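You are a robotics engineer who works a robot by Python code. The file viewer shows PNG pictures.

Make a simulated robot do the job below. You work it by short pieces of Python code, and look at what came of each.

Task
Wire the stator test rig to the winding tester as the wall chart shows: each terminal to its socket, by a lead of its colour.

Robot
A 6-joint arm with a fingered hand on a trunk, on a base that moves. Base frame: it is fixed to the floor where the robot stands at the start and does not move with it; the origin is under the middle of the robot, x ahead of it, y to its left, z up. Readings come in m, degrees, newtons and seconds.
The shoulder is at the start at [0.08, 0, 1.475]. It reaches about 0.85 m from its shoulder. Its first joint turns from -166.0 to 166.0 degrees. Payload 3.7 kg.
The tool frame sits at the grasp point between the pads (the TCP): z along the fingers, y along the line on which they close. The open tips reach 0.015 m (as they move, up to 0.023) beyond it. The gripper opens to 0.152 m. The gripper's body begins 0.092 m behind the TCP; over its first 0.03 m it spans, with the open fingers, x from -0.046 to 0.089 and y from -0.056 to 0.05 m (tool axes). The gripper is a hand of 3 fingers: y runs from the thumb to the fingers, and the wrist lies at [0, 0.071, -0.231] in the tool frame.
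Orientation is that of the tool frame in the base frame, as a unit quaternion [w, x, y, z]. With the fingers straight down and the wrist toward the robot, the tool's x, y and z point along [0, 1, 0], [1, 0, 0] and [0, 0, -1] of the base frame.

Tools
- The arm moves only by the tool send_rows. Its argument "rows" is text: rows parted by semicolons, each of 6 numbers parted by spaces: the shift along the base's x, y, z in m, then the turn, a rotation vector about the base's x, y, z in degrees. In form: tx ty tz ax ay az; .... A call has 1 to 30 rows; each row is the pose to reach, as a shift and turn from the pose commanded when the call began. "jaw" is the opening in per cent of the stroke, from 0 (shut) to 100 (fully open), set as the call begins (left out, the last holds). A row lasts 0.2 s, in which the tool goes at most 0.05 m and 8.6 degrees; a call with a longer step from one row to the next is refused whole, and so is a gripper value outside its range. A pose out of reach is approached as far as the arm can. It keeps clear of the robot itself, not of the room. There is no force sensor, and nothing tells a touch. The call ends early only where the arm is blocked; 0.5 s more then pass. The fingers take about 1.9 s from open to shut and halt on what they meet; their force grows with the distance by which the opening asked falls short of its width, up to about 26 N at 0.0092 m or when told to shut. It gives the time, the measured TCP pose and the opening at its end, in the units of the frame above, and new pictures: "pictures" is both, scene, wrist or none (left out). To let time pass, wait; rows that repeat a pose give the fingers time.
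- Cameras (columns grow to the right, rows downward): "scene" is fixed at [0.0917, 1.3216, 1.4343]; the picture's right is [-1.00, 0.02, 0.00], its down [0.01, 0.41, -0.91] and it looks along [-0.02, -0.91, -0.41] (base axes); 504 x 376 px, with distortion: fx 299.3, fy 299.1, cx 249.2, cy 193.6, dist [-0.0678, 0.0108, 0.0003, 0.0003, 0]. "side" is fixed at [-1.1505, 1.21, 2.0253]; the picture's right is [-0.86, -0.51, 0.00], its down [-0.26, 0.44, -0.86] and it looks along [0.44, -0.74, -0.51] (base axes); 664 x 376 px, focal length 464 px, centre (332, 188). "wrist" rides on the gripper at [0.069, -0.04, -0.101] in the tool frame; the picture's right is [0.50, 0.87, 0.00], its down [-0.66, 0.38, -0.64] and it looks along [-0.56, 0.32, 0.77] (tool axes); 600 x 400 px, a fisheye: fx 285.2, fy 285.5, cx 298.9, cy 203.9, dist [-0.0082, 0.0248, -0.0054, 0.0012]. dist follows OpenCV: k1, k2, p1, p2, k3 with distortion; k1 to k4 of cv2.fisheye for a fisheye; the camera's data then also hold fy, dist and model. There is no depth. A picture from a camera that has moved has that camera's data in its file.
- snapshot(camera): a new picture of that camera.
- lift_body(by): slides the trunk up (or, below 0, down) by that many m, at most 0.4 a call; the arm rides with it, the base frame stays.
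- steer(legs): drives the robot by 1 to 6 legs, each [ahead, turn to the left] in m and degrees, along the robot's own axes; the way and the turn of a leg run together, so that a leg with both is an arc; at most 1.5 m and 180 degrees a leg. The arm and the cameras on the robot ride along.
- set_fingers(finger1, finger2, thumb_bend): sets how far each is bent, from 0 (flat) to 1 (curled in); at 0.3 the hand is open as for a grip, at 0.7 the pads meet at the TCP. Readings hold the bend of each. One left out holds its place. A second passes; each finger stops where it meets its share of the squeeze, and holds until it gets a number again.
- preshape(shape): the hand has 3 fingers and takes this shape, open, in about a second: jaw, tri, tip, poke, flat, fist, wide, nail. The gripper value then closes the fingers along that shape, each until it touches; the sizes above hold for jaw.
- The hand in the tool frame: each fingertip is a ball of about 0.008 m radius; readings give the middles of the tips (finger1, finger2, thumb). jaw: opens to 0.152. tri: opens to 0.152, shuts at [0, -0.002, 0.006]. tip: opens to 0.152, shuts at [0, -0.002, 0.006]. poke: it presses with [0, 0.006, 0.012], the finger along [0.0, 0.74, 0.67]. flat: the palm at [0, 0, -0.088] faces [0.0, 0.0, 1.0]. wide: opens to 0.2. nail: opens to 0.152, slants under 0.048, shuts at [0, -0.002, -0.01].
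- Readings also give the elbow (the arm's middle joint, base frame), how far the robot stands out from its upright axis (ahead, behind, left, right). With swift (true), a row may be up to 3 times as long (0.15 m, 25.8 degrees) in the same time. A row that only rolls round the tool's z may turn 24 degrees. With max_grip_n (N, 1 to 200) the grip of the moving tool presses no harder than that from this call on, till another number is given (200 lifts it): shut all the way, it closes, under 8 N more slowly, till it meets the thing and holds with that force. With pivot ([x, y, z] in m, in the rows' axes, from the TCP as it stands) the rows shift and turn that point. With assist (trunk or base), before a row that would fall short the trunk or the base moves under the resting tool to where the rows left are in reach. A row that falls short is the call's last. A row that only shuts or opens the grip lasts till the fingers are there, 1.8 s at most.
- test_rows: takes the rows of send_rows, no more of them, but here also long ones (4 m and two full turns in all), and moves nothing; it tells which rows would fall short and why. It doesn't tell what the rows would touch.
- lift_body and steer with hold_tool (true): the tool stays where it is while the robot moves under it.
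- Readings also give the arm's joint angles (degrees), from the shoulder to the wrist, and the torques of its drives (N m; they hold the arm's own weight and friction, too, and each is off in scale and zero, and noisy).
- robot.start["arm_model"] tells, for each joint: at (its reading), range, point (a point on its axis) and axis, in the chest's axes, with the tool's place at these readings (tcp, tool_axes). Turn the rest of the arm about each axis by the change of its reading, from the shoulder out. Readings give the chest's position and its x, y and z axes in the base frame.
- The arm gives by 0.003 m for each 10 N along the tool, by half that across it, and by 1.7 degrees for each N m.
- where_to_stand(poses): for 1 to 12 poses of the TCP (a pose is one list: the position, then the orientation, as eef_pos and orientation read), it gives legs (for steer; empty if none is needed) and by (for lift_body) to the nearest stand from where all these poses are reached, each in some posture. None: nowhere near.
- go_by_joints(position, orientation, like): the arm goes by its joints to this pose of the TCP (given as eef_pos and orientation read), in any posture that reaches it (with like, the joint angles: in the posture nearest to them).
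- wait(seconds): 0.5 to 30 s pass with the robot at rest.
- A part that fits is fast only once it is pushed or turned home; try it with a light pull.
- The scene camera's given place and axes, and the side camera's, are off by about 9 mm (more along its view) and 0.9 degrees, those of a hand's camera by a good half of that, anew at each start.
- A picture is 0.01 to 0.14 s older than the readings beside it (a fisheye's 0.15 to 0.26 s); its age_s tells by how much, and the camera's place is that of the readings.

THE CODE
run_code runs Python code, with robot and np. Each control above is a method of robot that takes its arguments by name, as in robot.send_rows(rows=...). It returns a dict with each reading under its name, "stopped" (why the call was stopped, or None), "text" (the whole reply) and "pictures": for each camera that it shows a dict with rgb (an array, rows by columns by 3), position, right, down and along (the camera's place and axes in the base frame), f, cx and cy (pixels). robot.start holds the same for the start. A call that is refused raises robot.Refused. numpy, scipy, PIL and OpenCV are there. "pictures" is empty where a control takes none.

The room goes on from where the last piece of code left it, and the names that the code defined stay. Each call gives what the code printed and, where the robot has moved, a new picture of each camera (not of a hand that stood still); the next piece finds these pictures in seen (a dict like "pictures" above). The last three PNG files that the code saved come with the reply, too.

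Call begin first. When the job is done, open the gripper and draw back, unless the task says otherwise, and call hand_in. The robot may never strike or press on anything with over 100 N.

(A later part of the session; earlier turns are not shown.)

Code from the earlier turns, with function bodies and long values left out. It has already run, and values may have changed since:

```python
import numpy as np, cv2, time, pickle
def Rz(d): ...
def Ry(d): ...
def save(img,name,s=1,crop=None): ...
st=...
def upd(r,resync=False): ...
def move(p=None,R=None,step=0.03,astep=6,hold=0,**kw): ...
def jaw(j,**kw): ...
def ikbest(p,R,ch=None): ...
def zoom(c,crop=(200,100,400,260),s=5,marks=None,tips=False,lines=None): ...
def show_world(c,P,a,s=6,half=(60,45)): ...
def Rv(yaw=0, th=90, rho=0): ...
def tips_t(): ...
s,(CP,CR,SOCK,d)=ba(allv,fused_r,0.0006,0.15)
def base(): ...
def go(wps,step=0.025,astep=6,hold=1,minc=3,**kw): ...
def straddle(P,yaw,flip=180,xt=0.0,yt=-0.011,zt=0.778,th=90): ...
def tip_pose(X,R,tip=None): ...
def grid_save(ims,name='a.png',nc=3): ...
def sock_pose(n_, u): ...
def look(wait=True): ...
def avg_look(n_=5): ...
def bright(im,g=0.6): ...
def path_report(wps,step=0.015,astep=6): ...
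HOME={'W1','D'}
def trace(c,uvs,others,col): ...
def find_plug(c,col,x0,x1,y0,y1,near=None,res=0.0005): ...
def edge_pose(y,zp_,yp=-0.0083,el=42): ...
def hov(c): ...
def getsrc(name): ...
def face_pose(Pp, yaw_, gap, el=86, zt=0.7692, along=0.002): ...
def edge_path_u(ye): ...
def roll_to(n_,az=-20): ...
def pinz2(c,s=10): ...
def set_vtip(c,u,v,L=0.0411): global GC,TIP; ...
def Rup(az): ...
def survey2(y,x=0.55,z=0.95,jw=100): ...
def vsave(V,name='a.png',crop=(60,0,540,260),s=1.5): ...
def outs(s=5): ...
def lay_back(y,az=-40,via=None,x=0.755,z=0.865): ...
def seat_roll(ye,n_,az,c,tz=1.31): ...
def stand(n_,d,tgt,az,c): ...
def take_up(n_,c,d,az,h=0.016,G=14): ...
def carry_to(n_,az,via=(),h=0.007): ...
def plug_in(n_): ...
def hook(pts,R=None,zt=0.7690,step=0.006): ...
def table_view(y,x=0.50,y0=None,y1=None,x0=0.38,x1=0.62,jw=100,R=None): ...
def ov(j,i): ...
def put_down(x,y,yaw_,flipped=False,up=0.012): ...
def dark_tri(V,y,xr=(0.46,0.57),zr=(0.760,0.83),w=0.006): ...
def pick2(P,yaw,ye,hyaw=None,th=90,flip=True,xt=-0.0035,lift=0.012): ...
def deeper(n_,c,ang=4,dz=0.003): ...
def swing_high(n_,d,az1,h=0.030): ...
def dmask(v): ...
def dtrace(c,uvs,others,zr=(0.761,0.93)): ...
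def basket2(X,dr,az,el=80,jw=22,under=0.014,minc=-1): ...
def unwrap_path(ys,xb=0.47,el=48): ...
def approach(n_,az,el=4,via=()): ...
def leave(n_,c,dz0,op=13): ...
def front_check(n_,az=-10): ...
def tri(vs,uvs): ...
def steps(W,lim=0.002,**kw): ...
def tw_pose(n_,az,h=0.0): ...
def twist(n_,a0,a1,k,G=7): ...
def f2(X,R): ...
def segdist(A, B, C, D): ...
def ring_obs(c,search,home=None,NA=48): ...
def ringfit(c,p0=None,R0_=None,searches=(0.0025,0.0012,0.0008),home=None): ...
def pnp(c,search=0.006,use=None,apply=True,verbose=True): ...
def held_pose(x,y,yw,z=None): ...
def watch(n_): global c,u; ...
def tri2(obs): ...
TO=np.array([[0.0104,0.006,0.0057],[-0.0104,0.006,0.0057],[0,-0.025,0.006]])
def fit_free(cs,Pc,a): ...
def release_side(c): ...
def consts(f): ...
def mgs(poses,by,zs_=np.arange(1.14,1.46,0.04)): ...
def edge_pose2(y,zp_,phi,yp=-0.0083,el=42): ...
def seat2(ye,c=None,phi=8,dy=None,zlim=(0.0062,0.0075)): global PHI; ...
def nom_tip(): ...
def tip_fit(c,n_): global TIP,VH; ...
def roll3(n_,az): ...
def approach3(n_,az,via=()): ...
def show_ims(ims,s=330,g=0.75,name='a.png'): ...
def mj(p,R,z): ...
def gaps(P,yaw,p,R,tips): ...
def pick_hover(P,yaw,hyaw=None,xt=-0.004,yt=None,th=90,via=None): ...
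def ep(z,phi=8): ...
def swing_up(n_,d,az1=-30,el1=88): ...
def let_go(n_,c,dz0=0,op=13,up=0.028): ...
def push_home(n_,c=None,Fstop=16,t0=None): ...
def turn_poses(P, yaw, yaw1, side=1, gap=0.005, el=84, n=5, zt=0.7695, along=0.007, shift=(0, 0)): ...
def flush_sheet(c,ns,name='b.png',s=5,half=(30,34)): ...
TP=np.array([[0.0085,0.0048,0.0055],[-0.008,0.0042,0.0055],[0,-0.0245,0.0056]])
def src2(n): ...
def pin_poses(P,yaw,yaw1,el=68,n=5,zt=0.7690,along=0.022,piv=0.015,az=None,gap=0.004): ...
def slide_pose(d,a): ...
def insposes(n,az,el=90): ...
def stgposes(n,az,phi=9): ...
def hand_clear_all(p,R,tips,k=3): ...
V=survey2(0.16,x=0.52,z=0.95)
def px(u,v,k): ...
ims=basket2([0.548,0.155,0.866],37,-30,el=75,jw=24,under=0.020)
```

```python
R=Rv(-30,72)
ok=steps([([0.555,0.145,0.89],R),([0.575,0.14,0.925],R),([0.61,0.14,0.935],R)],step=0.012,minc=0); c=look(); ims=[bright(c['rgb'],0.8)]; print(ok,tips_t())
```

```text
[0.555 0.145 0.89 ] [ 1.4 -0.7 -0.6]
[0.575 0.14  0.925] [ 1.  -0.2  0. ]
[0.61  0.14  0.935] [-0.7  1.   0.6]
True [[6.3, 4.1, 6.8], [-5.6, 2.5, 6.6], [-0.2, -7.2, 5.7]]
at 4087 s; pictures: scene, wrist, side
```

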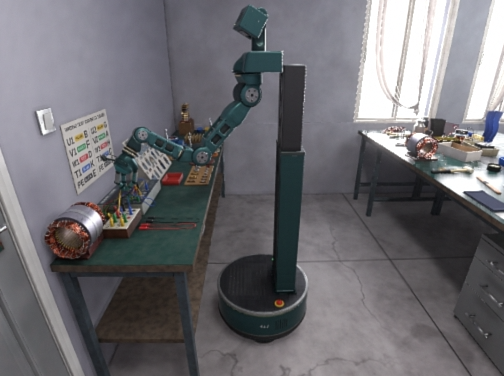

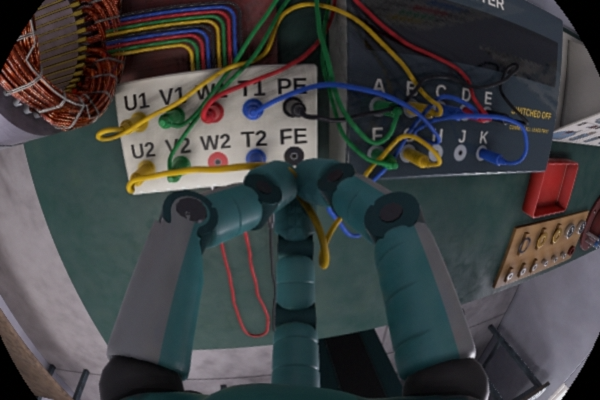

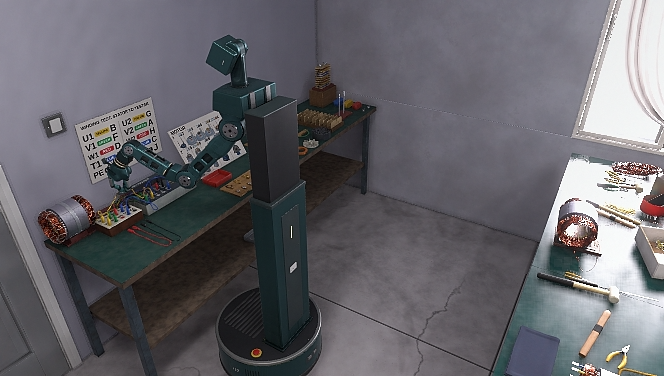

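```python
ok=steps([([0.65,0.135,0.925],R),([0.685,0.13,0.905],R),([0.70,0.125,0.885],R)],step=0.012,minc=0); c=look(); print(ok,tips_t())
```

```text
[0.65  0.135 0.925] [-0.2  1.4 -0.9]
deviation 0.0081 1.0 None
t 4089.4 p [0.6801 0.1358 0.9023] z [ 0.262 -0.154 -0.953] y [-0.487 -0.873  0.007] w 0.0001 q [-19.3, 47.6, 0.0, 58.2, 16.3, -66.1, 130.1] bend [0.7, 0.71, 0.7]
Traceback (most recent call last):
  File "code494", line 1, in <module>
    ok=steps([([0.65,0.135,0.925],R),([0.685,0.13,0.905],R),([0.70,0.125,0.885],R)],step=0.012,minc=0); c=look(); print(ok,tips_t())
  File "code298", line 4, in steps
    go([(p,R)],**kw); d=np.array(st.r['eef_pos'])-st.p if 'eef_pos' in st.r else None
    ~~^^^^^^^^^^^^^^
RuntimeError: fell short
at 4089 s; pictures: scene, wrist, side
```

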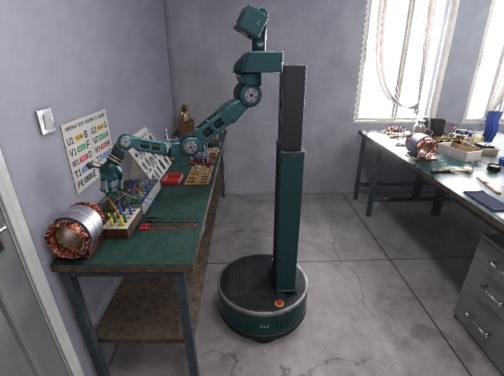

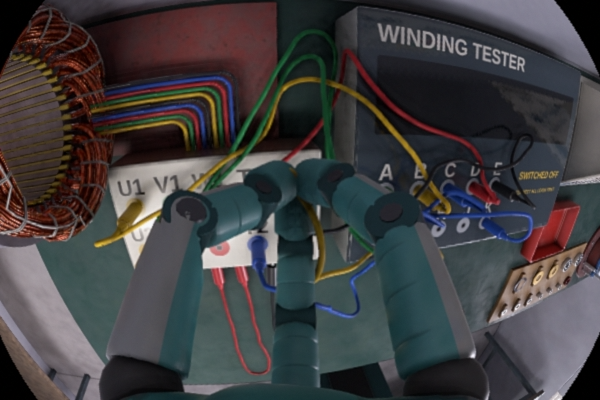

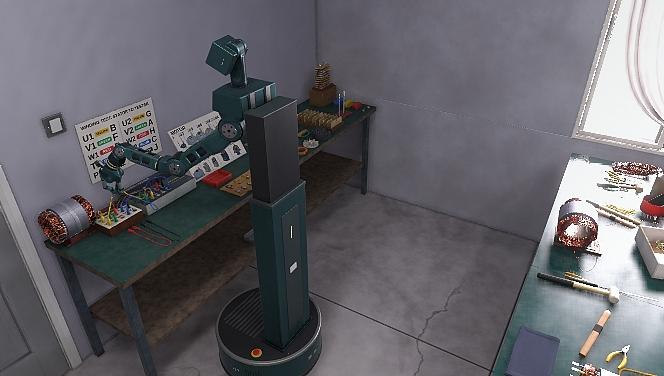

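```python
upd(robot.wait(seconds=0.5),resync=True) if False else None
move([0.662,0.152,0.900],R,step=0.012,hold=1); c=look(); print(np.array(st.r['eef_pos'])-st.p,tips_t()); save(bright(zoom(c,(60,100,480,340),2.5),0.7),'a.png')
```

```text
[0.0004 0.0022 0.0012] [[6.3, 4.1, 6.8], [-5.6, 2.5, 6.6], [0.3, -7.2, 6.0]]
at 4091 s; pictures: scene, wrist, side, a.png
```

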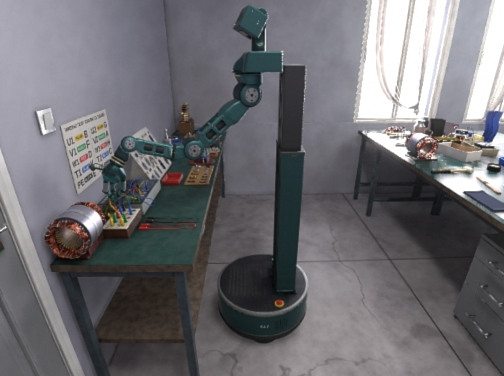

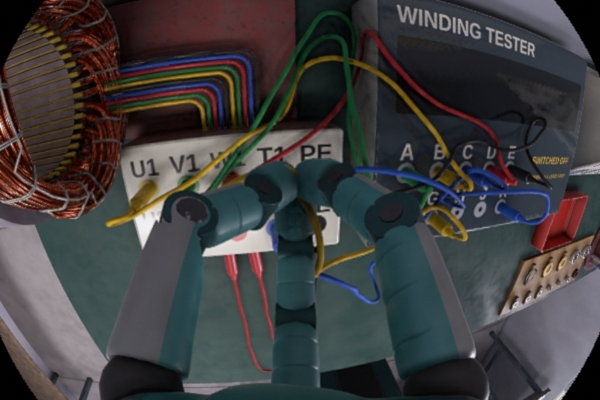

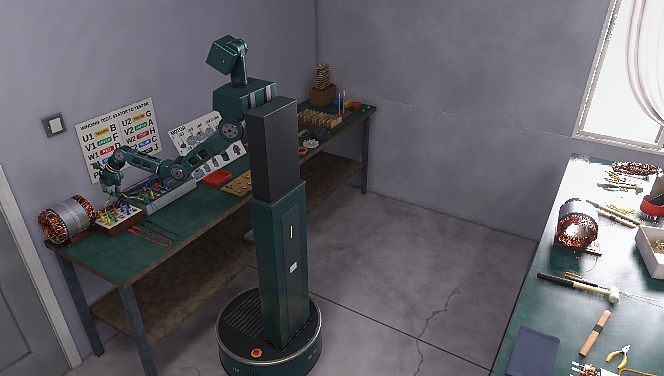

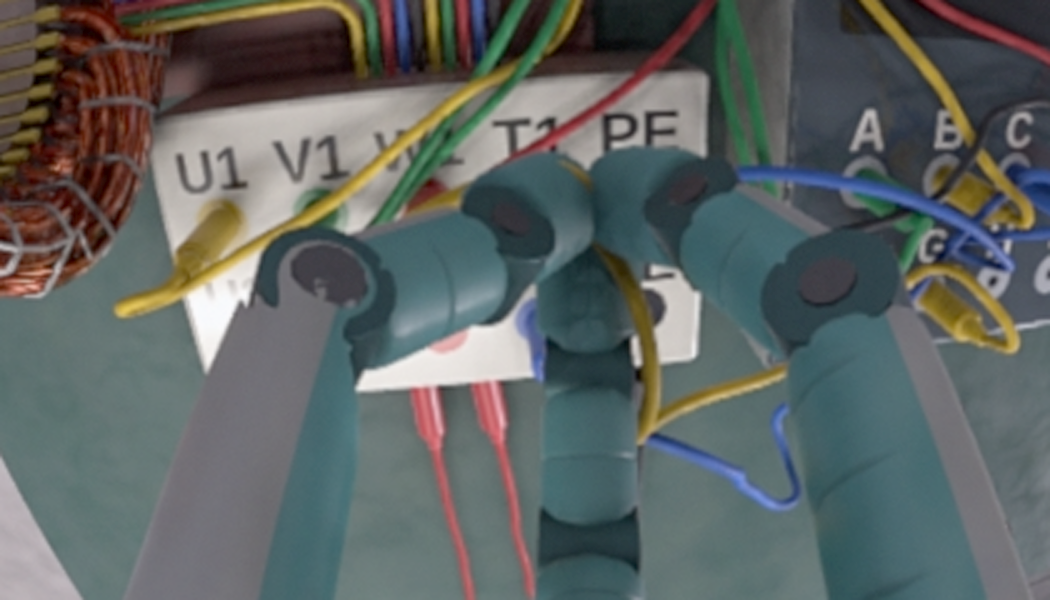

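```python
ok=steps([([0.675,0.16,0.892],R),([0.688,0.163,0.88],R),([0.697,0.165,0.868],R)],step=0.008,minc=0); c=look(); print(ok,tips_t()); save(bright(zoom(c,(60,100,480,340),2.5),0.7),'a.png')
```

```text
[0.675 0.16  0.892] [0.8 1.1 0.1]
[0.688 0.163 0.88 ] [0.2 0.7 0. ]
[0.697 0.165 0.868] [0.3 2.  0.2]
True [[6.3, 4.1, 6.8], [-5.6, 2.5, 6.6], [0.3, -7.2, 6.0]]
at 4095 s; pictures: scene, wrist, side, a.png
```

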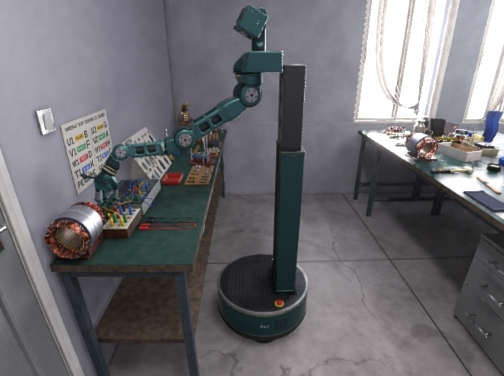

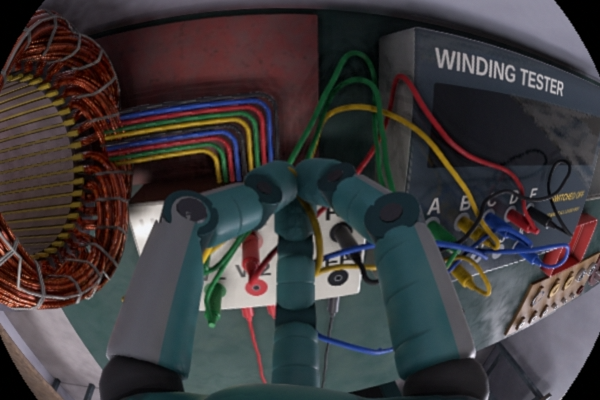

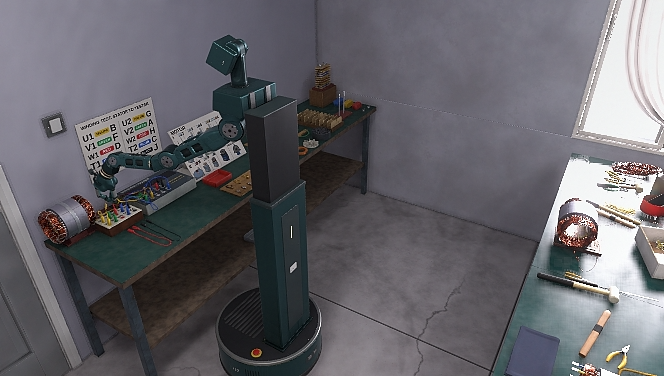

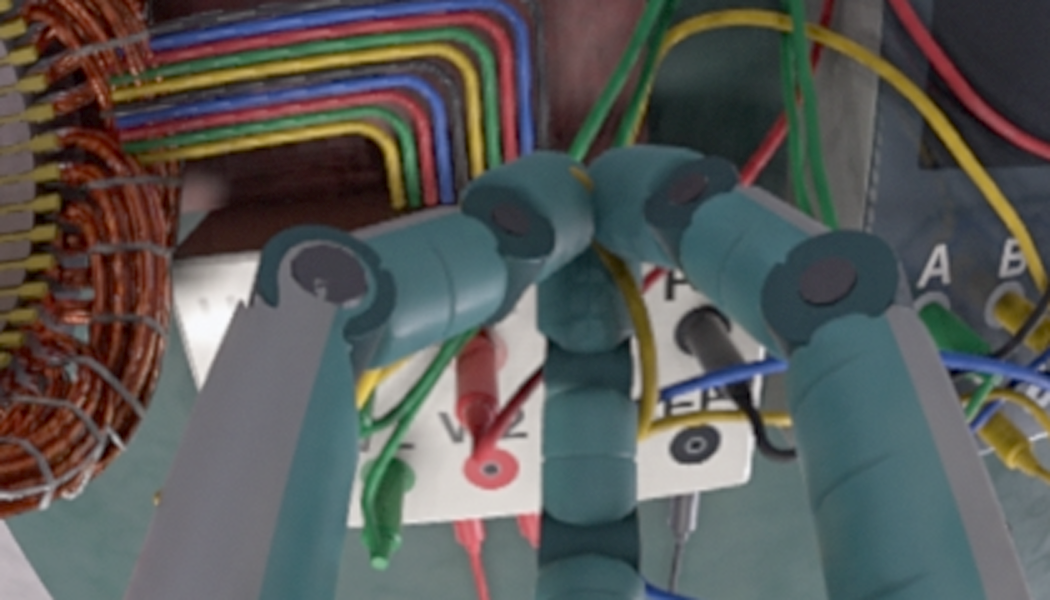

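```python
jaw(14); c=look(); ims=[bright(zoom(c,(150,100,450,330),1.5),0.7)]
ok=steps([([0.697,0.165,0.885],R),([0.695,0.165,0.905],R),([0.69,0.165,0.93],R)],step=0.008,minc=0); c=look(); ims.append(bright(zoom(c,(150,100,450,330),1.5),0.7)); grid_save(ims,nc=2)
```

```text
[0.697 0.165 0.885] [-0.2  0.3 -0.4]
[0.695 0.165 0.905] [0.  1.1 0. ]
[0.69  0.165 0.93 ] [-1.9  2.5 -1.7]
PULL
at 4100 s; pictures: scene, wrist, side, a.png
```

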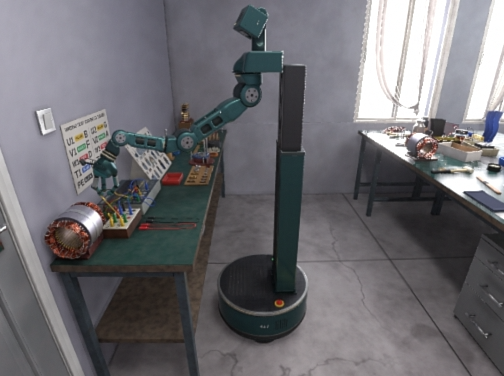

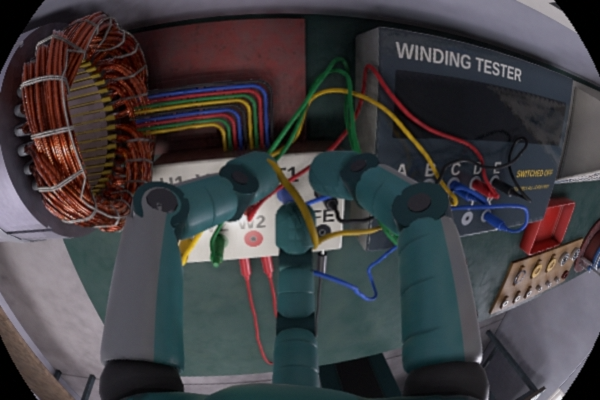

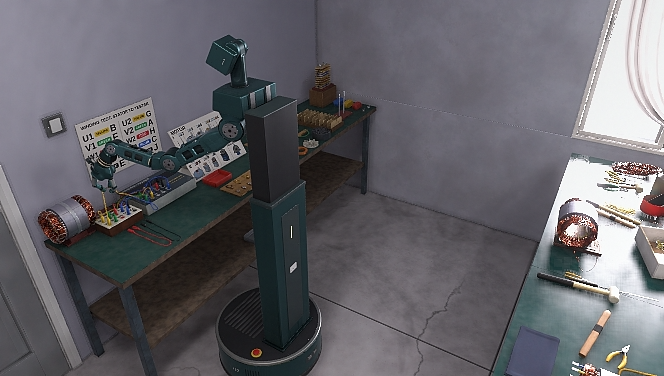

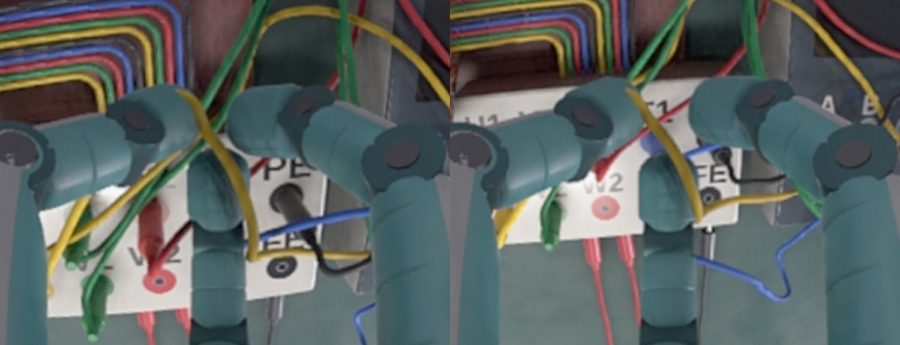

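```python
move([0.675,0.175,0.905],R,step=0.01,hold=1); c=avg_look(2); ims=[bright(zoom(c,(200,130,330,260),4),0.7)]
jaw(45); c=avg_look(2); ims.append(bright(zoom(c,(130,100,330,300),2.6),0.7)); grid_save(ims,nc=2); print(np.array(st.r['eef_pos'])-st.p,tips_t())
```

```text
[ 0.0004 -0.0003 -0.0006] [[36.9, 21.0, 6.4], [-36.4, 20.8, 5.9], [0.3, -44.0, 6.6]]
at 4105 s; pictures: scene, wrist, side, a.png
```

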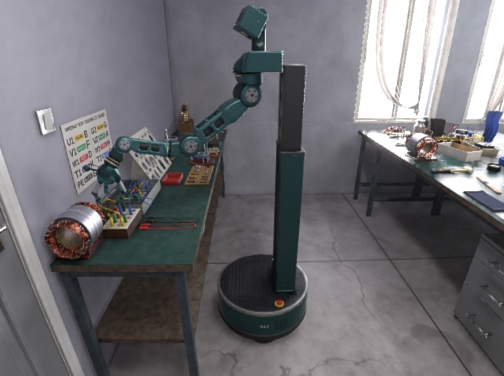

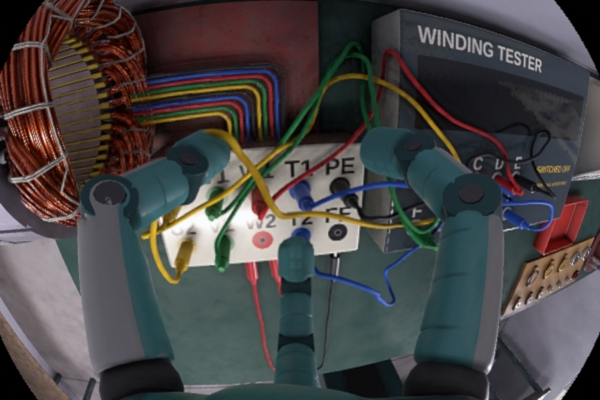

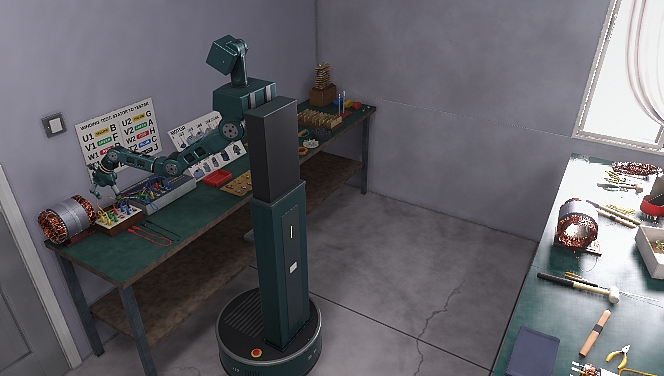

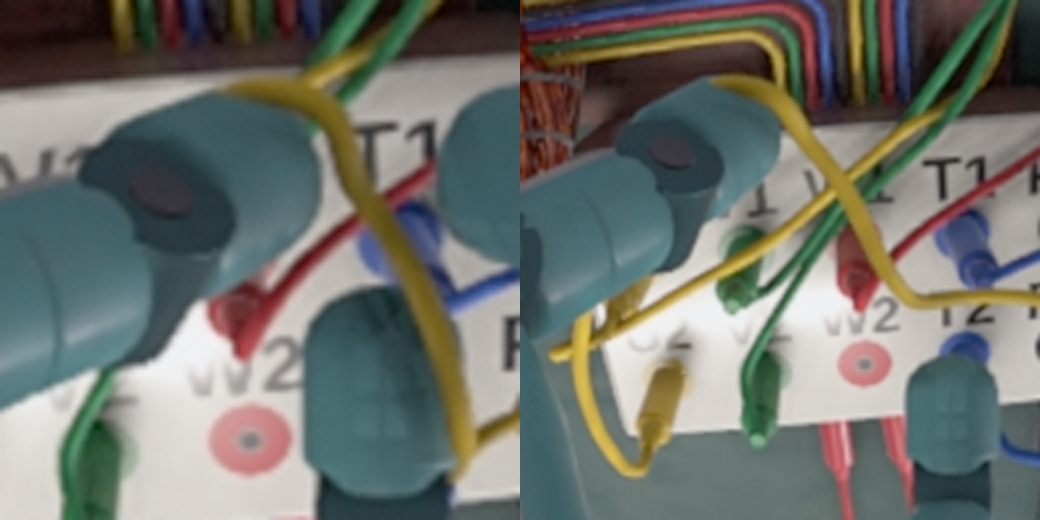

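```python
th_=np.array(st.r['fingertips'])[2]; Xt=st.p+st.R@th_; print(Xt)
R2=Rv(-30,88)
def thp(X,R): return (np.array(X)-R@th_,R)
W=[thp([0.695,0.205,0.875],Rv(-30,80)),thp([0.690,0.205,0.875],R2),thp([0.672,0.203,0.885],R2),thp([0.668,0.20,0.905],R2)]
path_report(W); ims=[]
for w in W:
    ok=steps([w],step=0.008,astep=4,minc=0); ims.append(bright(zoom(look(),(100,90,400,310),1.4),0.7))
grid_save(ims,nc=2)
```

```text
[0.699  0.2119 0.8988]
margins [30, 8, -1, 23, 14, -5, 19, 27, 36] jump 352 (18.7, 'dist1', 'plug')
Traceback (most recent call last):
  File "code499", line 7, in <module>
    ok=steps([w],step=0.008,astep=4,minc=0); ims.append(bright(zoom(look(),(100,90,400,310),1.4),0.7))
  File "code298", line 4, in steps
    go([(p,R)],**kw); d=np.array(st.r['eef_pos'])-st.p if 'eef_pos' in st.r else None
    ~~^^^^^^^^^^^^^^
RuntimeError: path margin -7 jump 355
at 4105 s; pictures: none, as the robot has not moved
```

```python
print(st.r['joints'] if 'joints' in st.r else [k for k in st.r.keys()])
for az in (-45,-30,-15,0):
    for el in (78,84,90):
        p,R_=thp([0.69,0.205,0.88],Rv(az,el)); q,m=ikbest(p,R_); print(az,el,round(m),None if q is None else np.round(q), mgs([(p,R_)],base()[1]))
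```

```text
['stopped', 'text', 't', 'eef_pos', 'orientation', 'gripper_width', 'shape', 'bend', 'fingertips', 'joint angles', 'joint torques', 'elbow', 'trunk travel left (down, up)', 'robot x, y, heading', 'stands out', 'chest position', 'chest axes', 'pictures']
-45 78 -99 None 33@1.14
-45 84 -99 None 32@1.14
-45 90 -99 None 28@1.14
-30 78 31 [ -34.   50.    0.   47.  -36.  -59. -141.] 32@1.30
-30 84 28 [ -32.   53.    0.   43.  -29.  -60. -144.] 28@1.30
-30 90 26 [ -30.   57.    0.   36.  -23.  -60. -146.] 23@1.26
-15 78 8 [ -30.   43.    0.   59.  -21.  -56. -164.] 21@1.38
-15 84 6 [ -29.   48.    0.   54.  -15.  -59. -166.] 9@1.34
-15 90 5 [ -27.   53.    0.   46.  -10.  -60. -167.] 7@1.34
0 78 -1 [-26.  41.   0.  65.  -3. -55. 173.] 0@1.14
0 84 0 [-25.  46.   0.  58.   0. -58. 172.] 0@1.38
0 90 0 [-24.  52.   0.  48.   3. -60. 172.] 1@1.34
at 4105 s; pictures: none, as the robot has not moved
```

```python
print(src2('Rv')); print(src2('Rf')); print(Rv(-30,72).round(3)); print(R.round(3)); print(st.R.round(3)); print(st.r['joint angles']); print(src2('ikbest'))
```

```text
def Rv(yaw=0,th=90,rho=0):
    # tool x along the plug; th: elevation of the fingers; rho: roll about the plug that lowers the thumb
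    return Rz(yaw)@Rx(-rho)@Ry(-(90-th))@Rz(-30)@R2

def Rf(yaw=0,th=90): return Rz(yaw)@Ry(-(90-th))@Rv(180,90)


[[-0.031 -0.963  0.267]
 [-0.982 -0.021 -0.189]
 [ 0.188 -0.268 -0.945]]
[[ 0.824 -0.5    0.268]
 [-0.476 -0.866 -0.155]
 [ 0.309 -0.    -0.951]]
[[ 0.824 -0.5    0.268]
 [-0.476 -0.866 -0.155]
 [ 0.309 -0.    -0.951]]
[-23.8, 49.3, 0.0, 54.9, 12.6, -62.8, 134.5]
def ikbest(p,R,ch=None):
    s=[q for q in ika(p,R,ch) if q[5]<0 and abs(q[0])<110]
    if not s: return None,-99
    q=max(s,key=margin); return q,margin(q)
at 4105 s; pictures: none, as the robot has not moved
```

```python
R2=np.round((Rz(-30)@Ry(-18)@Rz(-30)).T@R,6); print(R2); R2=np.round(R2); print(np.abs(Rv(-30,72)-R).max())
import types,dis
mine={'R0','p0','Pc','W','o','tp','Tn','Ts','Tv','TC_','px','th_','V','Xt','Rt','R_','q','m','w','tr','thp','ok','s_'}
def gl(co):
    s={i.argval for i in dis.get_instructions(co) if i.opname in('LOAD_GLOBAL',)}
    for k in co.co_consts:
        if isinstance(k,types.CodeType): s|=gl(k)
    return s
GUSE={}
for k,f in list(globals().items()):
    if isinstance(f,types.FunctionType):
        for g in gl(f.__code__): GUSE.setdefault(g,[]).append(k)
print({g:GUSE[g] for g in mine if g in GUSE})
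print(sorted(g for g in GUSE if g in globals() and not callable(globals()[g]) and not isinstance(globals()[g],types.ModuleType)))
```

```text
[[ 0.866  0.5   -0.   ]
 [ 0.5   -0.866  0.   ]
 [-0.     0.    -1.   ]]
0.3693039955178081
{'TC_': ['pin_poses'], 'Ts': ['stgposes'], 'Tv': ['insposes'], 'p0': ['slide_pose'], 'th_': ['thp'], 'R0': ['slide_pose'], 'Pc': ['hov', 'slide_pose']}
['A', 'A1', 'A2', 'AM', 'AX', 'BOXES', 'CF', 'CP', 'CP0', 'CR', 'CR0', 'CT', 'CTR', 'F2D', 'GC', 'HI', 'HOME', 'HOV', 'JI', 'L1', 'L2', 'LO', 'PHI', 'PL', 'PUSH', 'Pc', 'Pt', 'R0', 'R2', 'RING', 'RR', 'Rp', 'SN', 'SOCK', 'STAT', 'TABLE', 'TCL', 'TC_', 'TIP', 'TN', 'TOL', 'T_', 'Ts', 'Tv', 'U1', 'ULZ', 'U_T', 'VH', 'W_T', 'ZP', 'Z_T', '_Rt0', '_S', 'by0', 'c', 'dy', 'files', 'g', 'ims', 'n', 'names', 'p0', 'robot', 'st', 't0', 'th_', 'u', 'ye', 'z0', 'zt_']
at 4105 s; pictures: none, as the robot has not moved
```

```python
R2=Rz(30)@np.diag([1.,-1,-1]); print(np.abs(Rv(-30,72)-R).max())
Ru=Rv(-30,88)
W=[thp([0.695,0.205,0.877],Rv(-30,80)),thp([0.690,0.205,0.877],Ru),thp([0.672,0.203,0.885],Ru),thp([0.668,0.20,0.905],Ru)]
path_report(W); ims=[]
for w in W:
    ok=steps([w],step=0.008,astep=4,minc=0); ims.append(bright(zoom(look(),(100,90,400,310),1.4),0.7))
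grid_save(ims,nc=2)
```

```text
3.885780586188048e-16
margins [38, 28, 36] jump 10 (27.8, 'dist1', 'plug')
[0.672 0.168 0.883] [ 0.2 -0.2  0.4]
[0.668 0.167 0.884] [ 0.3  0.  -0.8]
[0.65  0.165 0.892] [0.1 0.5 0. ]
[0.646 0.162 0.912] [ 1.2  1.6 -1.4]
at 4110 s; pictures: scene, wrist, side, a.png
```

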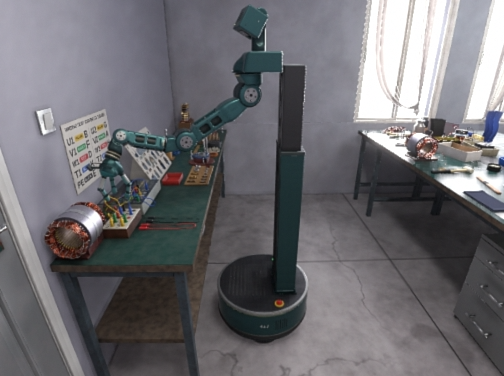

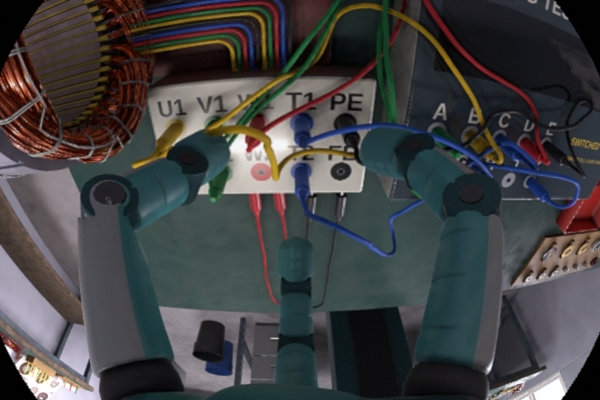

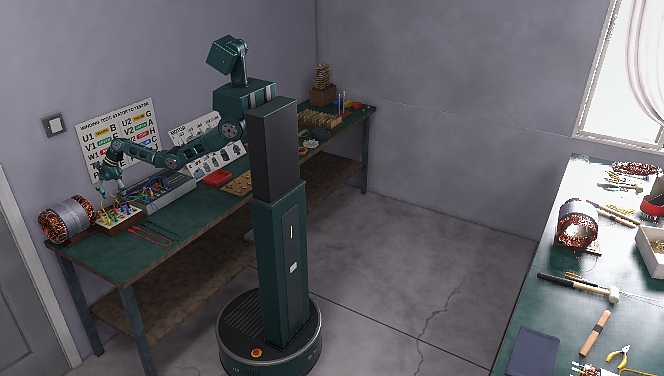

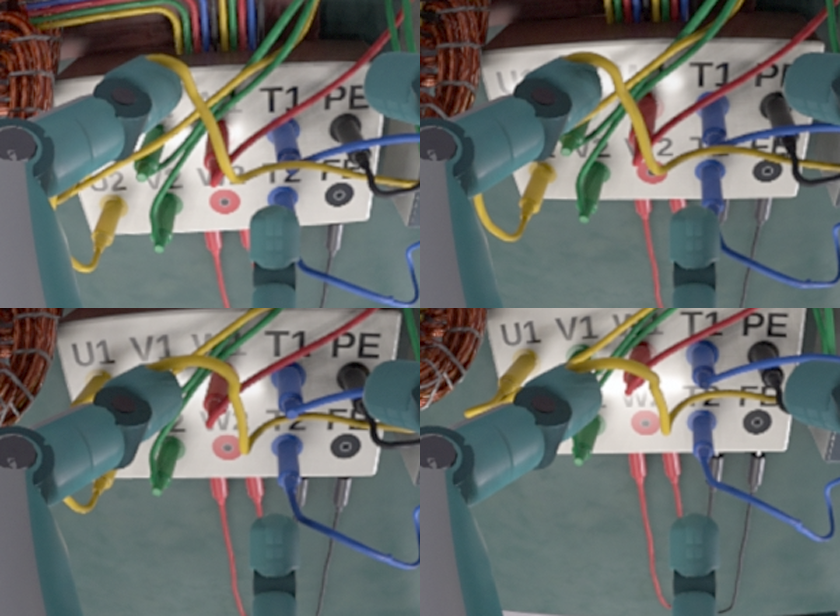

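```python
W=[thp([0.648,0.205,0.915],Ru),thp([0.628,0.21,0.93],Ru),thp([0.615,0.215,0.95],Ru)]
path_report(W); ims=[]
for w in W:
    ok=steps([w],step=0.008,astep=4,minc=0); ims.append(bright(zoom(look(),(100,70,400,290),1.4),0.7))
grid_save(ims,nc=3)
```

```text
margins [33, 28] jump 5 (52.7, 'dj2', 'stator')
[0.626 0.167 0.922] [1.  1.6 0. ]
[0.606 0.172 0.937] [ 0.7  0.9 -0.6]
[0.593 0.177 0.957] [ 0.6  1.2 -0.1]
at 4115 s; pictures: scene, wrist, side, a.png
```

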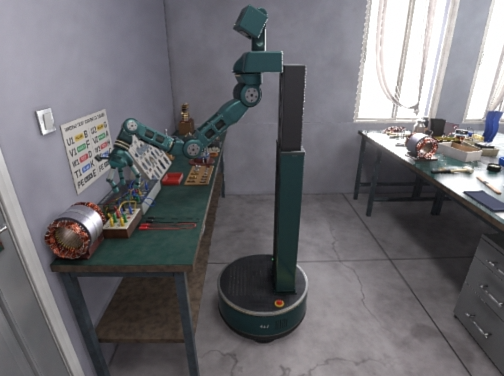

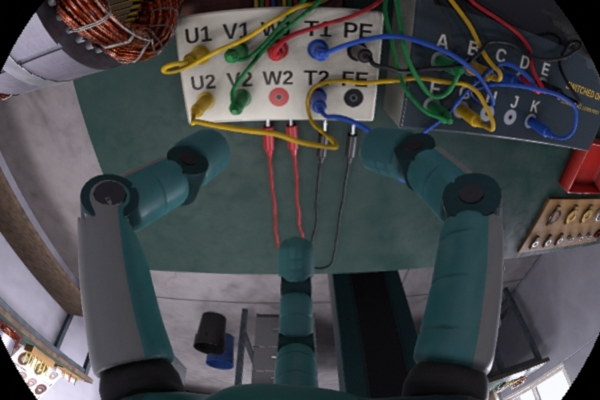

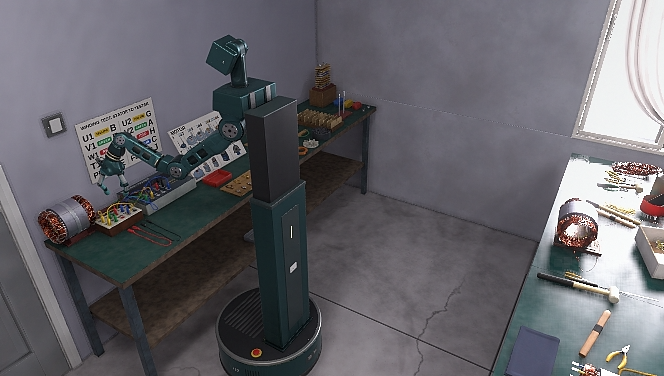

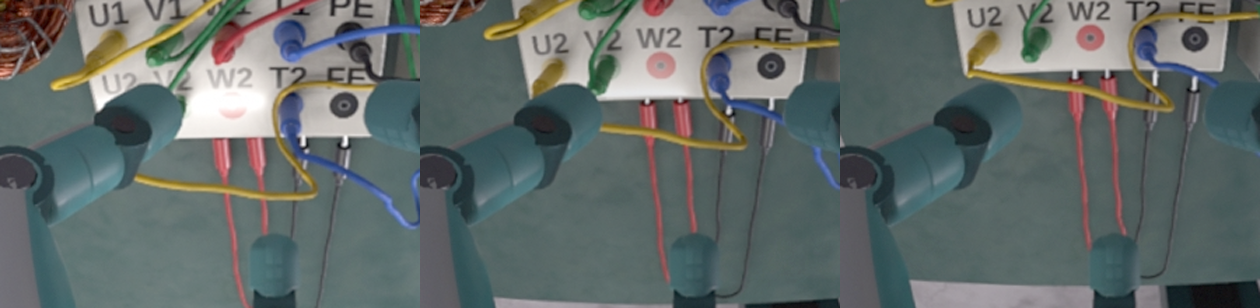

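```python
go([([0.54,0.17,0.96],Rv(-20,60))],step=0.03)
V=survey2(0.17,x=0.52,z=0.95); vsave(V)
save(np.hstack([bright(show_world(v,*sock_pose('U2',(18.6,0,0)),s=5,half=(35,35)),0.65) for v in V]),'b.png')
```

```text
at 4124 s; pictures: scene, wrist, side, a.png, b.png
```

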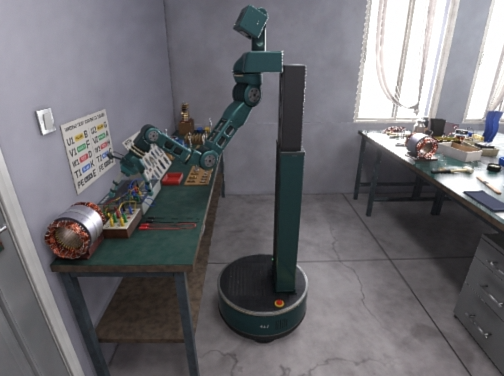

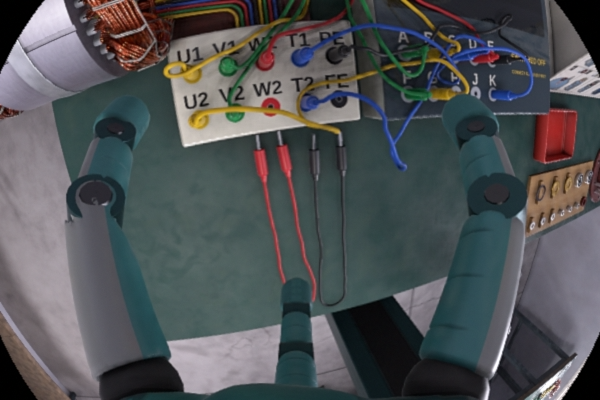

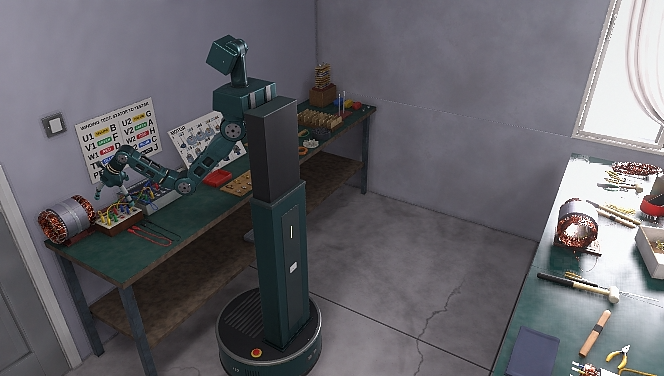

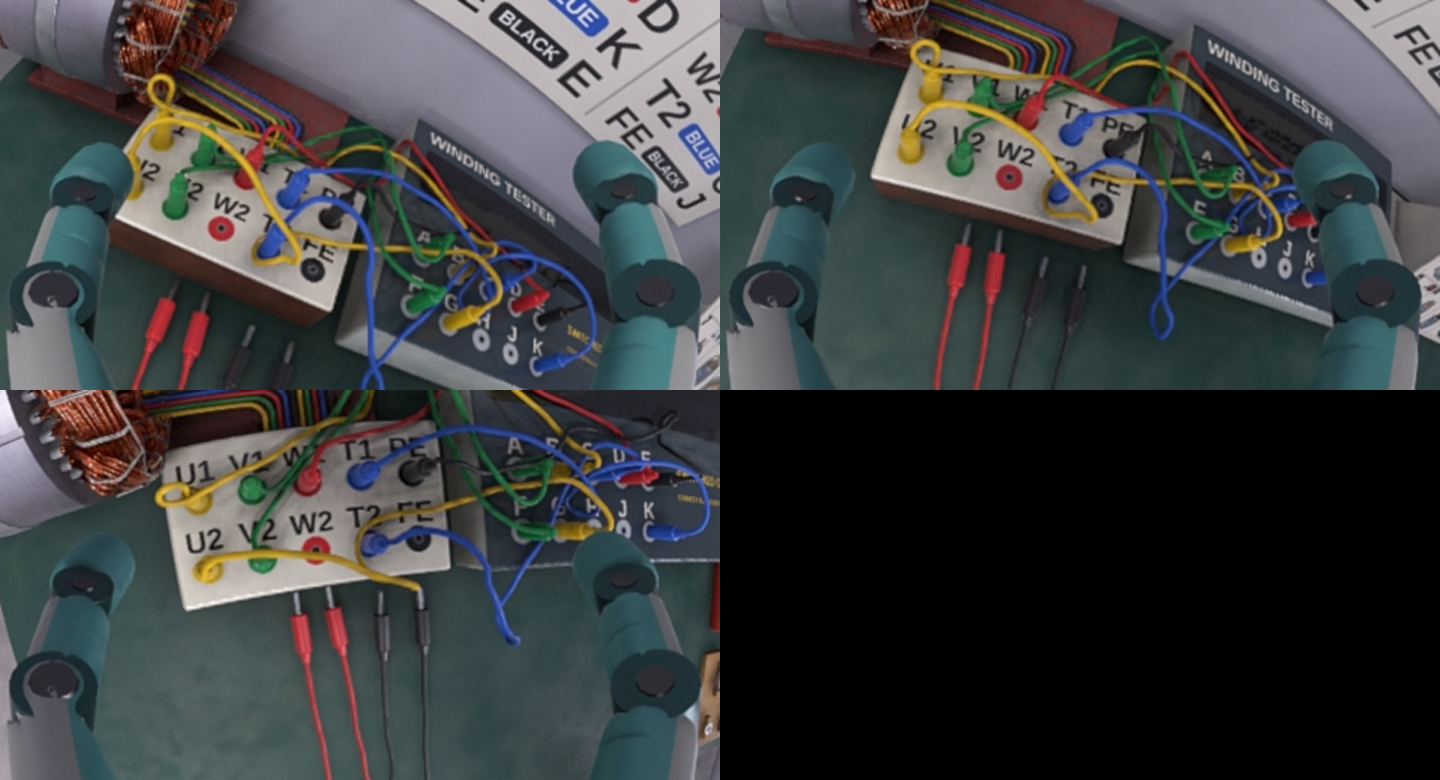

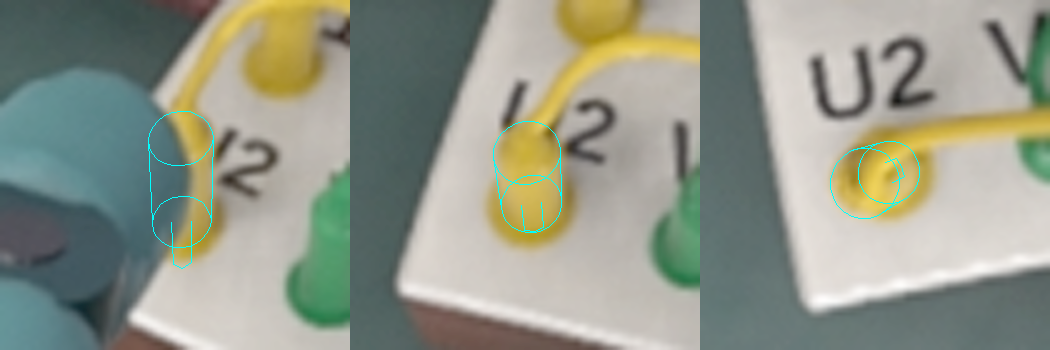

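```python
H0=set(HOME); allS=set(SOCK.keys()); print(allS-H0)
tpS=np.array([[0.0045,0.0036,0.0058],[-0.0058,0.0045,0.0078],[0.0006,-0.0204,0.0056]]); TnS=np.array([-0.0368,-0.0075,0.0105])
tO=np.array([[0.021,0.0125,0.007],[-0.021,0.0125,0.007],[0,-0.026,0.007]])
by0=base()[1]
def clr(p,R,tips):
    a=hand_clear_all(p,R,tips,k=2); return '%s %.1f %s|%s %.1f'%(a[0]+a[1][:2])
for n_ in ('FE','J','H','W2'):
    HOME.clear(); HOME.update(k for k in allS if k!=n_ and k in H0|{'FE','J','H','W2'})
    for az in (-16,-8,0,8,16,24):
        R_=Rv(az,9); p_=tip_pose(SOCK[n_]+[0,0,-0.007],R_,TnS); tr=tpS.copy(); tr[2,1]=-0.026
        print(n_,az,clr(p_,R_,tpS),' / ',clr(p_,R_,tr),' / ',clr(p_+R_@[0.006,0.0015,-0.009],R_,tO),' ',mgs([(p_,R_)],by0))
HOME.clear(); HOME.update(H0)
```

```text
{'H', 'FE', 'W2', 'J'}
FE -16 plug -0.3 dj2|box 6.8  /  plug -4.3 dist2|box 6.8  /  plug 0.5 dist2|box 5.4   46@1.18
FE -8 plug 2.0 dist2|box 5.4  /  plug -2.5 dist2|box 5.4  /  plug 4.2 dist2|box 5.1   61@1.26
FE 0 box 3.7 mid1|plug 4.2  /  plug 0.2 dist2|box 3.7  /  box 4.8 dj1|plug 8.0   63@1.30
FE 8 box 2.8 mid1|plug 6.8  /  box 2.8 mid1|plug 3.4  /  box 5.0 dj1|tester 10.2   62@1.30
FE 16 box 3.6 mid1|tester 6.7  /  box 3.6 mid1|tester 6.7  /  tester 3.4 mid1|box 6.8   63@1.26
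FE 24 tester -1.3 kn1|box 5.5  /  tester -1.3 kn1|box 5.5  /  tester -2.8 mid1|box 7.6   54@1.30
J -16 plug -0.3 dj2|tester 4.7  /  plug -4.3 dist2|tester 4.7  /  plug 0.5 dist2|tester 5.1   62@1.30
J -8 plug 2.0 dist2|tester 3.5  /  plug -2.5 dist2|tester 3.5  /  tester 4.1 dj1|plug 4.2   63@1.30
J 0 tester 2.2 mid1|plug 4.2  /  plug 0.2 dist2|tester 2.2  /  tester 2.3 dj1|plug 7.7   61@1.30
J 8 tester 1.3 mid1|plug 4.4  /  tester 1.3 mid1|plug 3.4  /  tester 1.1 dj1|plug 3.4   49@1.34
J 16 tester -1.9 mid1|plug 2.4  /  tester -1.9 mid1|plug 2.4  /  plug -1.0 dist1|tester -1.0   38@1.34
J 24 tester -4.8 mid1|plug -1.4  /  tester -4.8 mid1|plug -1.4  /  plug -5.4 dist1|tester -2.8   28@1.34
H -16 plug -0.3 dj2|tester 4.6  /  plug -4.3 dist2|tester 4.6  /  plug 0.5 dist2|tester 5.1   62@1.30
H -8 plug 2.0 dist2|tester 3.4  /  plug -2.5 dist2|tester 3.4  /  tester 4.1 dj1|plug 4.2   63@1.30
H 0 tester 2.2 mid1|plug 4.2  /  plug 0.2 dist2|tester 2.2  /  tester 2.3 dj1|plug 7.7   65@1.30
H 8 tester 1.3 mid1|plug 4.4  /  tester 1.3 mid1|plug 3.4  /  tester 1.1 dj1|plug 3.4   54@1.30
H 16 tester -2.0 mid1|plug 2.4  /  tester -2.0 mid1|plug 2.4  /  tester -1.0 mid1|plug -1.0   43@1.34
H 24 tester -4.8 mid1|plug -1.4  /  tester -4.8 mid1|plug -1.4  /  plug -5.4 dist1|tester -2.8   33@1.34
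W2 -16 plug -0.3 dj2|box 6.6  /  plug -4.3 dist2|box 6.6  /  plug 0.5 dist2|box 5.4   45@1.14
W2 -8 plug 2.0 dist2|box 5.2  /  plug -2.5 dist2|box 5.2  /  plug 4.2 dist2|box 5.1   56@1.22
W2 0 box 3.6 mid1|plug 4.2  /  plug 0.2 dist2|box 3.6  /  box 3.8 dj1|plug 7.7   64@1.26
W2 8 box 2.1 mid1|plug 4.4  /  box 2.1 mid1|plug 3.4  /  box 1.9 dj1|plug 3.4   66@1.26
W2 16 box 0.3 mid1|plug 2.4  /  box 0.3 mid1|plug 2.4  /  plug -1.0 dist1|box 0.9   67@1.26
W2 24 box -3.6 mid1|plug -1.4  /  box -3.6 mid1|plug -1.4  /  plug -5.4 dist1|box -2.3   64@1.26
at 4124 s; pictures: none, as the robot has not moved
```

```python
for ye in (0.26,0.24,0.20,0.19,0.18,0.13,0.12,0.0,-0.02,-0.035,-0.05,-0.07,-0.11,-0.135):
    p_,R_=edge_pose(ye,0.005); print(ye,hand_clear_all(p_,R_,tpS,k=3))
c=table_view(0.17,x=0.48)
Pr1,yr1=find_plug(c,'red',0.50,0.575,0.195,0.24); Pr2,yr2=find_plug(c,'red',0.50,0.575,0.16,0.195)
```

```text
0.26 [('plug', 9.4, 'dist1'), ('box', 12.1, 'dist1'), ('table', 39.1, 'dist2')]
0.24 [('plug', 10.2, 'dist1'), ('box', 12.1, 'dist1'), ('table', 39.1, 'dist2')]
0.2 [('box', 12.1, 'dist1'), ('plug', 13.1, 'dist0'), ('table', 39.1, 'dist2')]
0.19 [('box', 12.1, 'dist1'), ('plug', 18.4, 'dist0'), ('table', 39.1, 'dist2')]
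0.18 [('box', 12.1, 'dist1'), ('plug', 13.8, 'dist1'), ('table', 39.1, 'dist2')]
0.13 [('box', 12.1, 'dist1'), ('plug', 13.8, 'dist0'), ('table', 39.1, 'dist2')]
0.12 [('box', 12.1, 'dist1'), ('plug', 19.6, 'dist0'), ('tester', 32.6, 'mid1')]
0.0 [('tester', 12.1, 'dist1'), ('plug', 13.0, 'dist0'), ('table', 49.1, 'dist2')]
-0.02 [('tester', 12.1, 'dist1'), ('plug', 19.7, 'dist0'), ('table', 49.1, 'dist2')]
-0.035 [('tester', 12.1, 'dist1'), ('plug', 29.1, 'mid0'), ('table', 49.1, 'dist2')]
-0.05 [('tester', 12.1, 'dist1'), ('plug', 24.8, 'dj1'), ('table', 49.1, 'dist2')]
-0.07 [('tester', 12.1, 'dist1'), ('plug', 12.9, 'dist1'), ('table', 49.1, 'dist2')]
-0.11 [('tester', 12.1, 'dist1'), ('plug', 14.0, 'dist0'), ('table', 49.1, 'dist2')]
-0.135 [('tester', 12.1, 'dist1'), ('plug', 27.9, 'mid0'), ('table', 49.1, 'dist2')]
pnp holes 0 ring (282, 310) true-cmd [1.  0.5 0.2] [-0.43 -0.27 -0.  ]
found [0.5372 0.2056 0.7662] yaw 0.3 scores 0.38 3.35
found [0.538  0.1788 0.7662] yaw 4.7 scores 0.37 3.48
at 4126 s; pictures: scene, wrist, side, a.png
```

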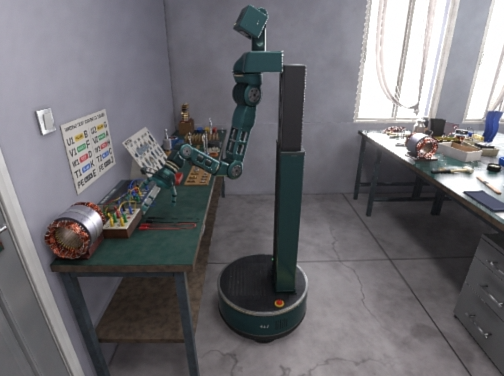

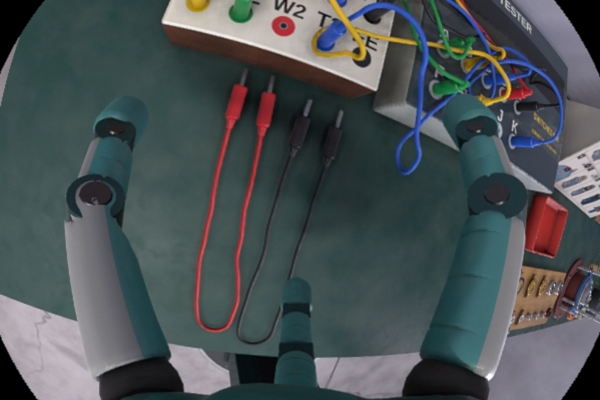

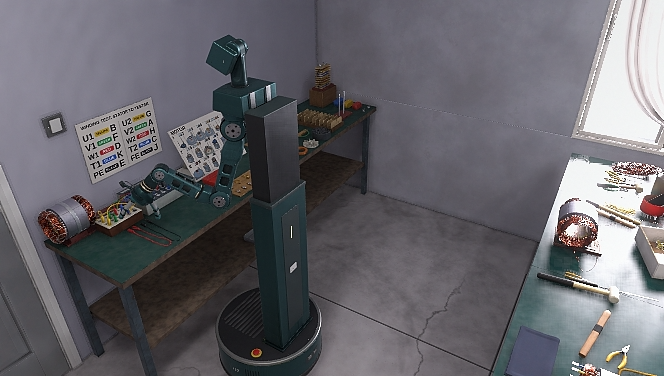

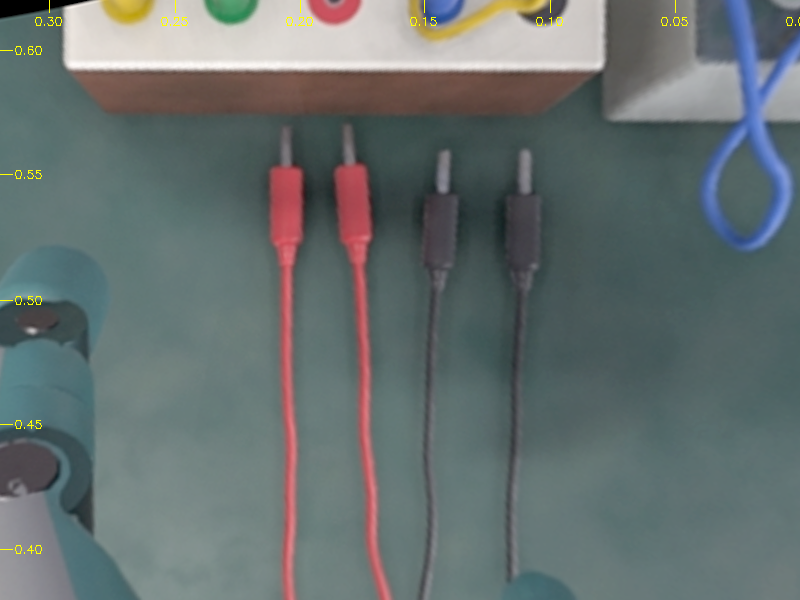

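```python
P,yaw=Pr1,yr1; print(TO,TP)
for th in (80,84,88):
    for hy in (0,6,12,16):
        p_,R_=straddle(P,hy,xt=-0.005,yt=-0.0105,zt=0.770,th=th)
        print(th,hy,hand_clear_all(p_,R_,TO,k=2),gaps(P,yaw,p_,R_,TP),gaps(Pr2,yr2,p_,R_,TP),mgs([straddle(P,hy,xt=-0.005,yt=-0.0105,zt=z,th=th) for z in (0.808,0.765)],by0))
```

```text
[[ 0.0104  0.006   0.0057]
 [-0.0104  0.006   0.0057]
 [ 0.     -0.025   0.006 ]] [[ 0.0085  0.0048  0.0055]
 [-0.008   0.0042  0.0055]
 [ 0.     -0.0245  0.0056]]
80 0 [('box', 6.3, 'kn1'), ('table', 8.6, 'dist0')] [np.float64(1.4), np.float64(0.7), np.float64(-0.0)] [np.float64(29.2), np.float64(27.2), np.float64(-0.7)] 4@1.26
80 6 [('table', 8.6, 'dist0'), ('box', 9.0, 'kn1')] [np.float64(-0.1), np.float64(0.9), np.float64(0.4)] [np.float64(27.8), np.float64(27.6), np.float64(-1.3)] 5@1.26
80 12 [('table', 8.6, 'dist0'), ('box', 12.0, 'kn1')] [np.float64(-1.6), np.float64(1.0), np.float64(0.7)] [np.float64(26.3), np.float64(27.8), np.float64(-1.7)] 13@1.30
80 16 [('table', 8.6, 'dist0'), ('box', 14.3, 'kn1')] [np.float64(-2.6), np.float64(0.9), np.float64(0.8)] [np.float64(25.2), np.float64(27.8), np.float64(-1.9)] 15@1.30
84 0 [('box', 2.5, 'kn1'), ('table', 10.1, 'dist0')] [np.float64(1.4), np.float64(0.7), np.float64(-0.0)] [np.float64(29.2), np.float64(27.2), np.float64(-0.7)] -2@1.22
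84 6 [('box', 5.0, 'kn1'), ('table', 10.1, 'dist0')] [np.float64(-0.1), np.float64(0.9), np.float64(0.4)] [np.float64(27.8), np.float64(27.6), np.float64(-1.3)] 6@1.26
84 12 [('box', 8.0, 'kn1'), ('table', 10.1, 'dist0')] [np.float64(-1.6), np.float64(1.0), np.float64(0.7)] [np.float64(26.3), np.float64(27.8), np.float64(-1.7)] 7@1.26
84 16 [('table', 10.1, 'dist0'), ('box', 10.3, 'kn1')] [np.float64(-2.6), np.float64(0.9), np.float64(0.8)] [np.float64(25.2), np.float64(27.8), np.float64(-1.9)] 8@1.26
88 0 [('box', -1.3, 'kn1'), ('table', 11.6, 'dist0')] [np.float64(1.4), np.float64(0.7), np.float64(-0.0)] [np.float64(29.2), np.float64(27.2), np.float64(-0.7)] -7@1.18
88 6 [('box', 0.9, 'kn1'), ('table', 11.6, 'dist0')] [np.float64(-0.1), np.float64(0.9), np.float64(0.4)] [np.float64(27.8), np.float64(27.6), np.float64(-1.3)] 0@1.22
88 12 [('box', 3.9, 'kn1'), ('table', 11.6, 'dist0')] [np.float64(-1.6), np.float64(1.0), np.float64(0.7)] [np.float64(26.3), np.float64(27.8), np.float64(-1.7)] 1@1.22
88 16 [('box', 6.3, 'kn1'), ('table', 11.6, 'dist0')] [np.float64(-2.6), np.float64(1.0), np.float64(0.8)] [np.float64(25.2), np.float64(27.8), np.float64(-1.9)] 9@1.26
at 4126 s; pictures: none, as the robot has not moved
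```

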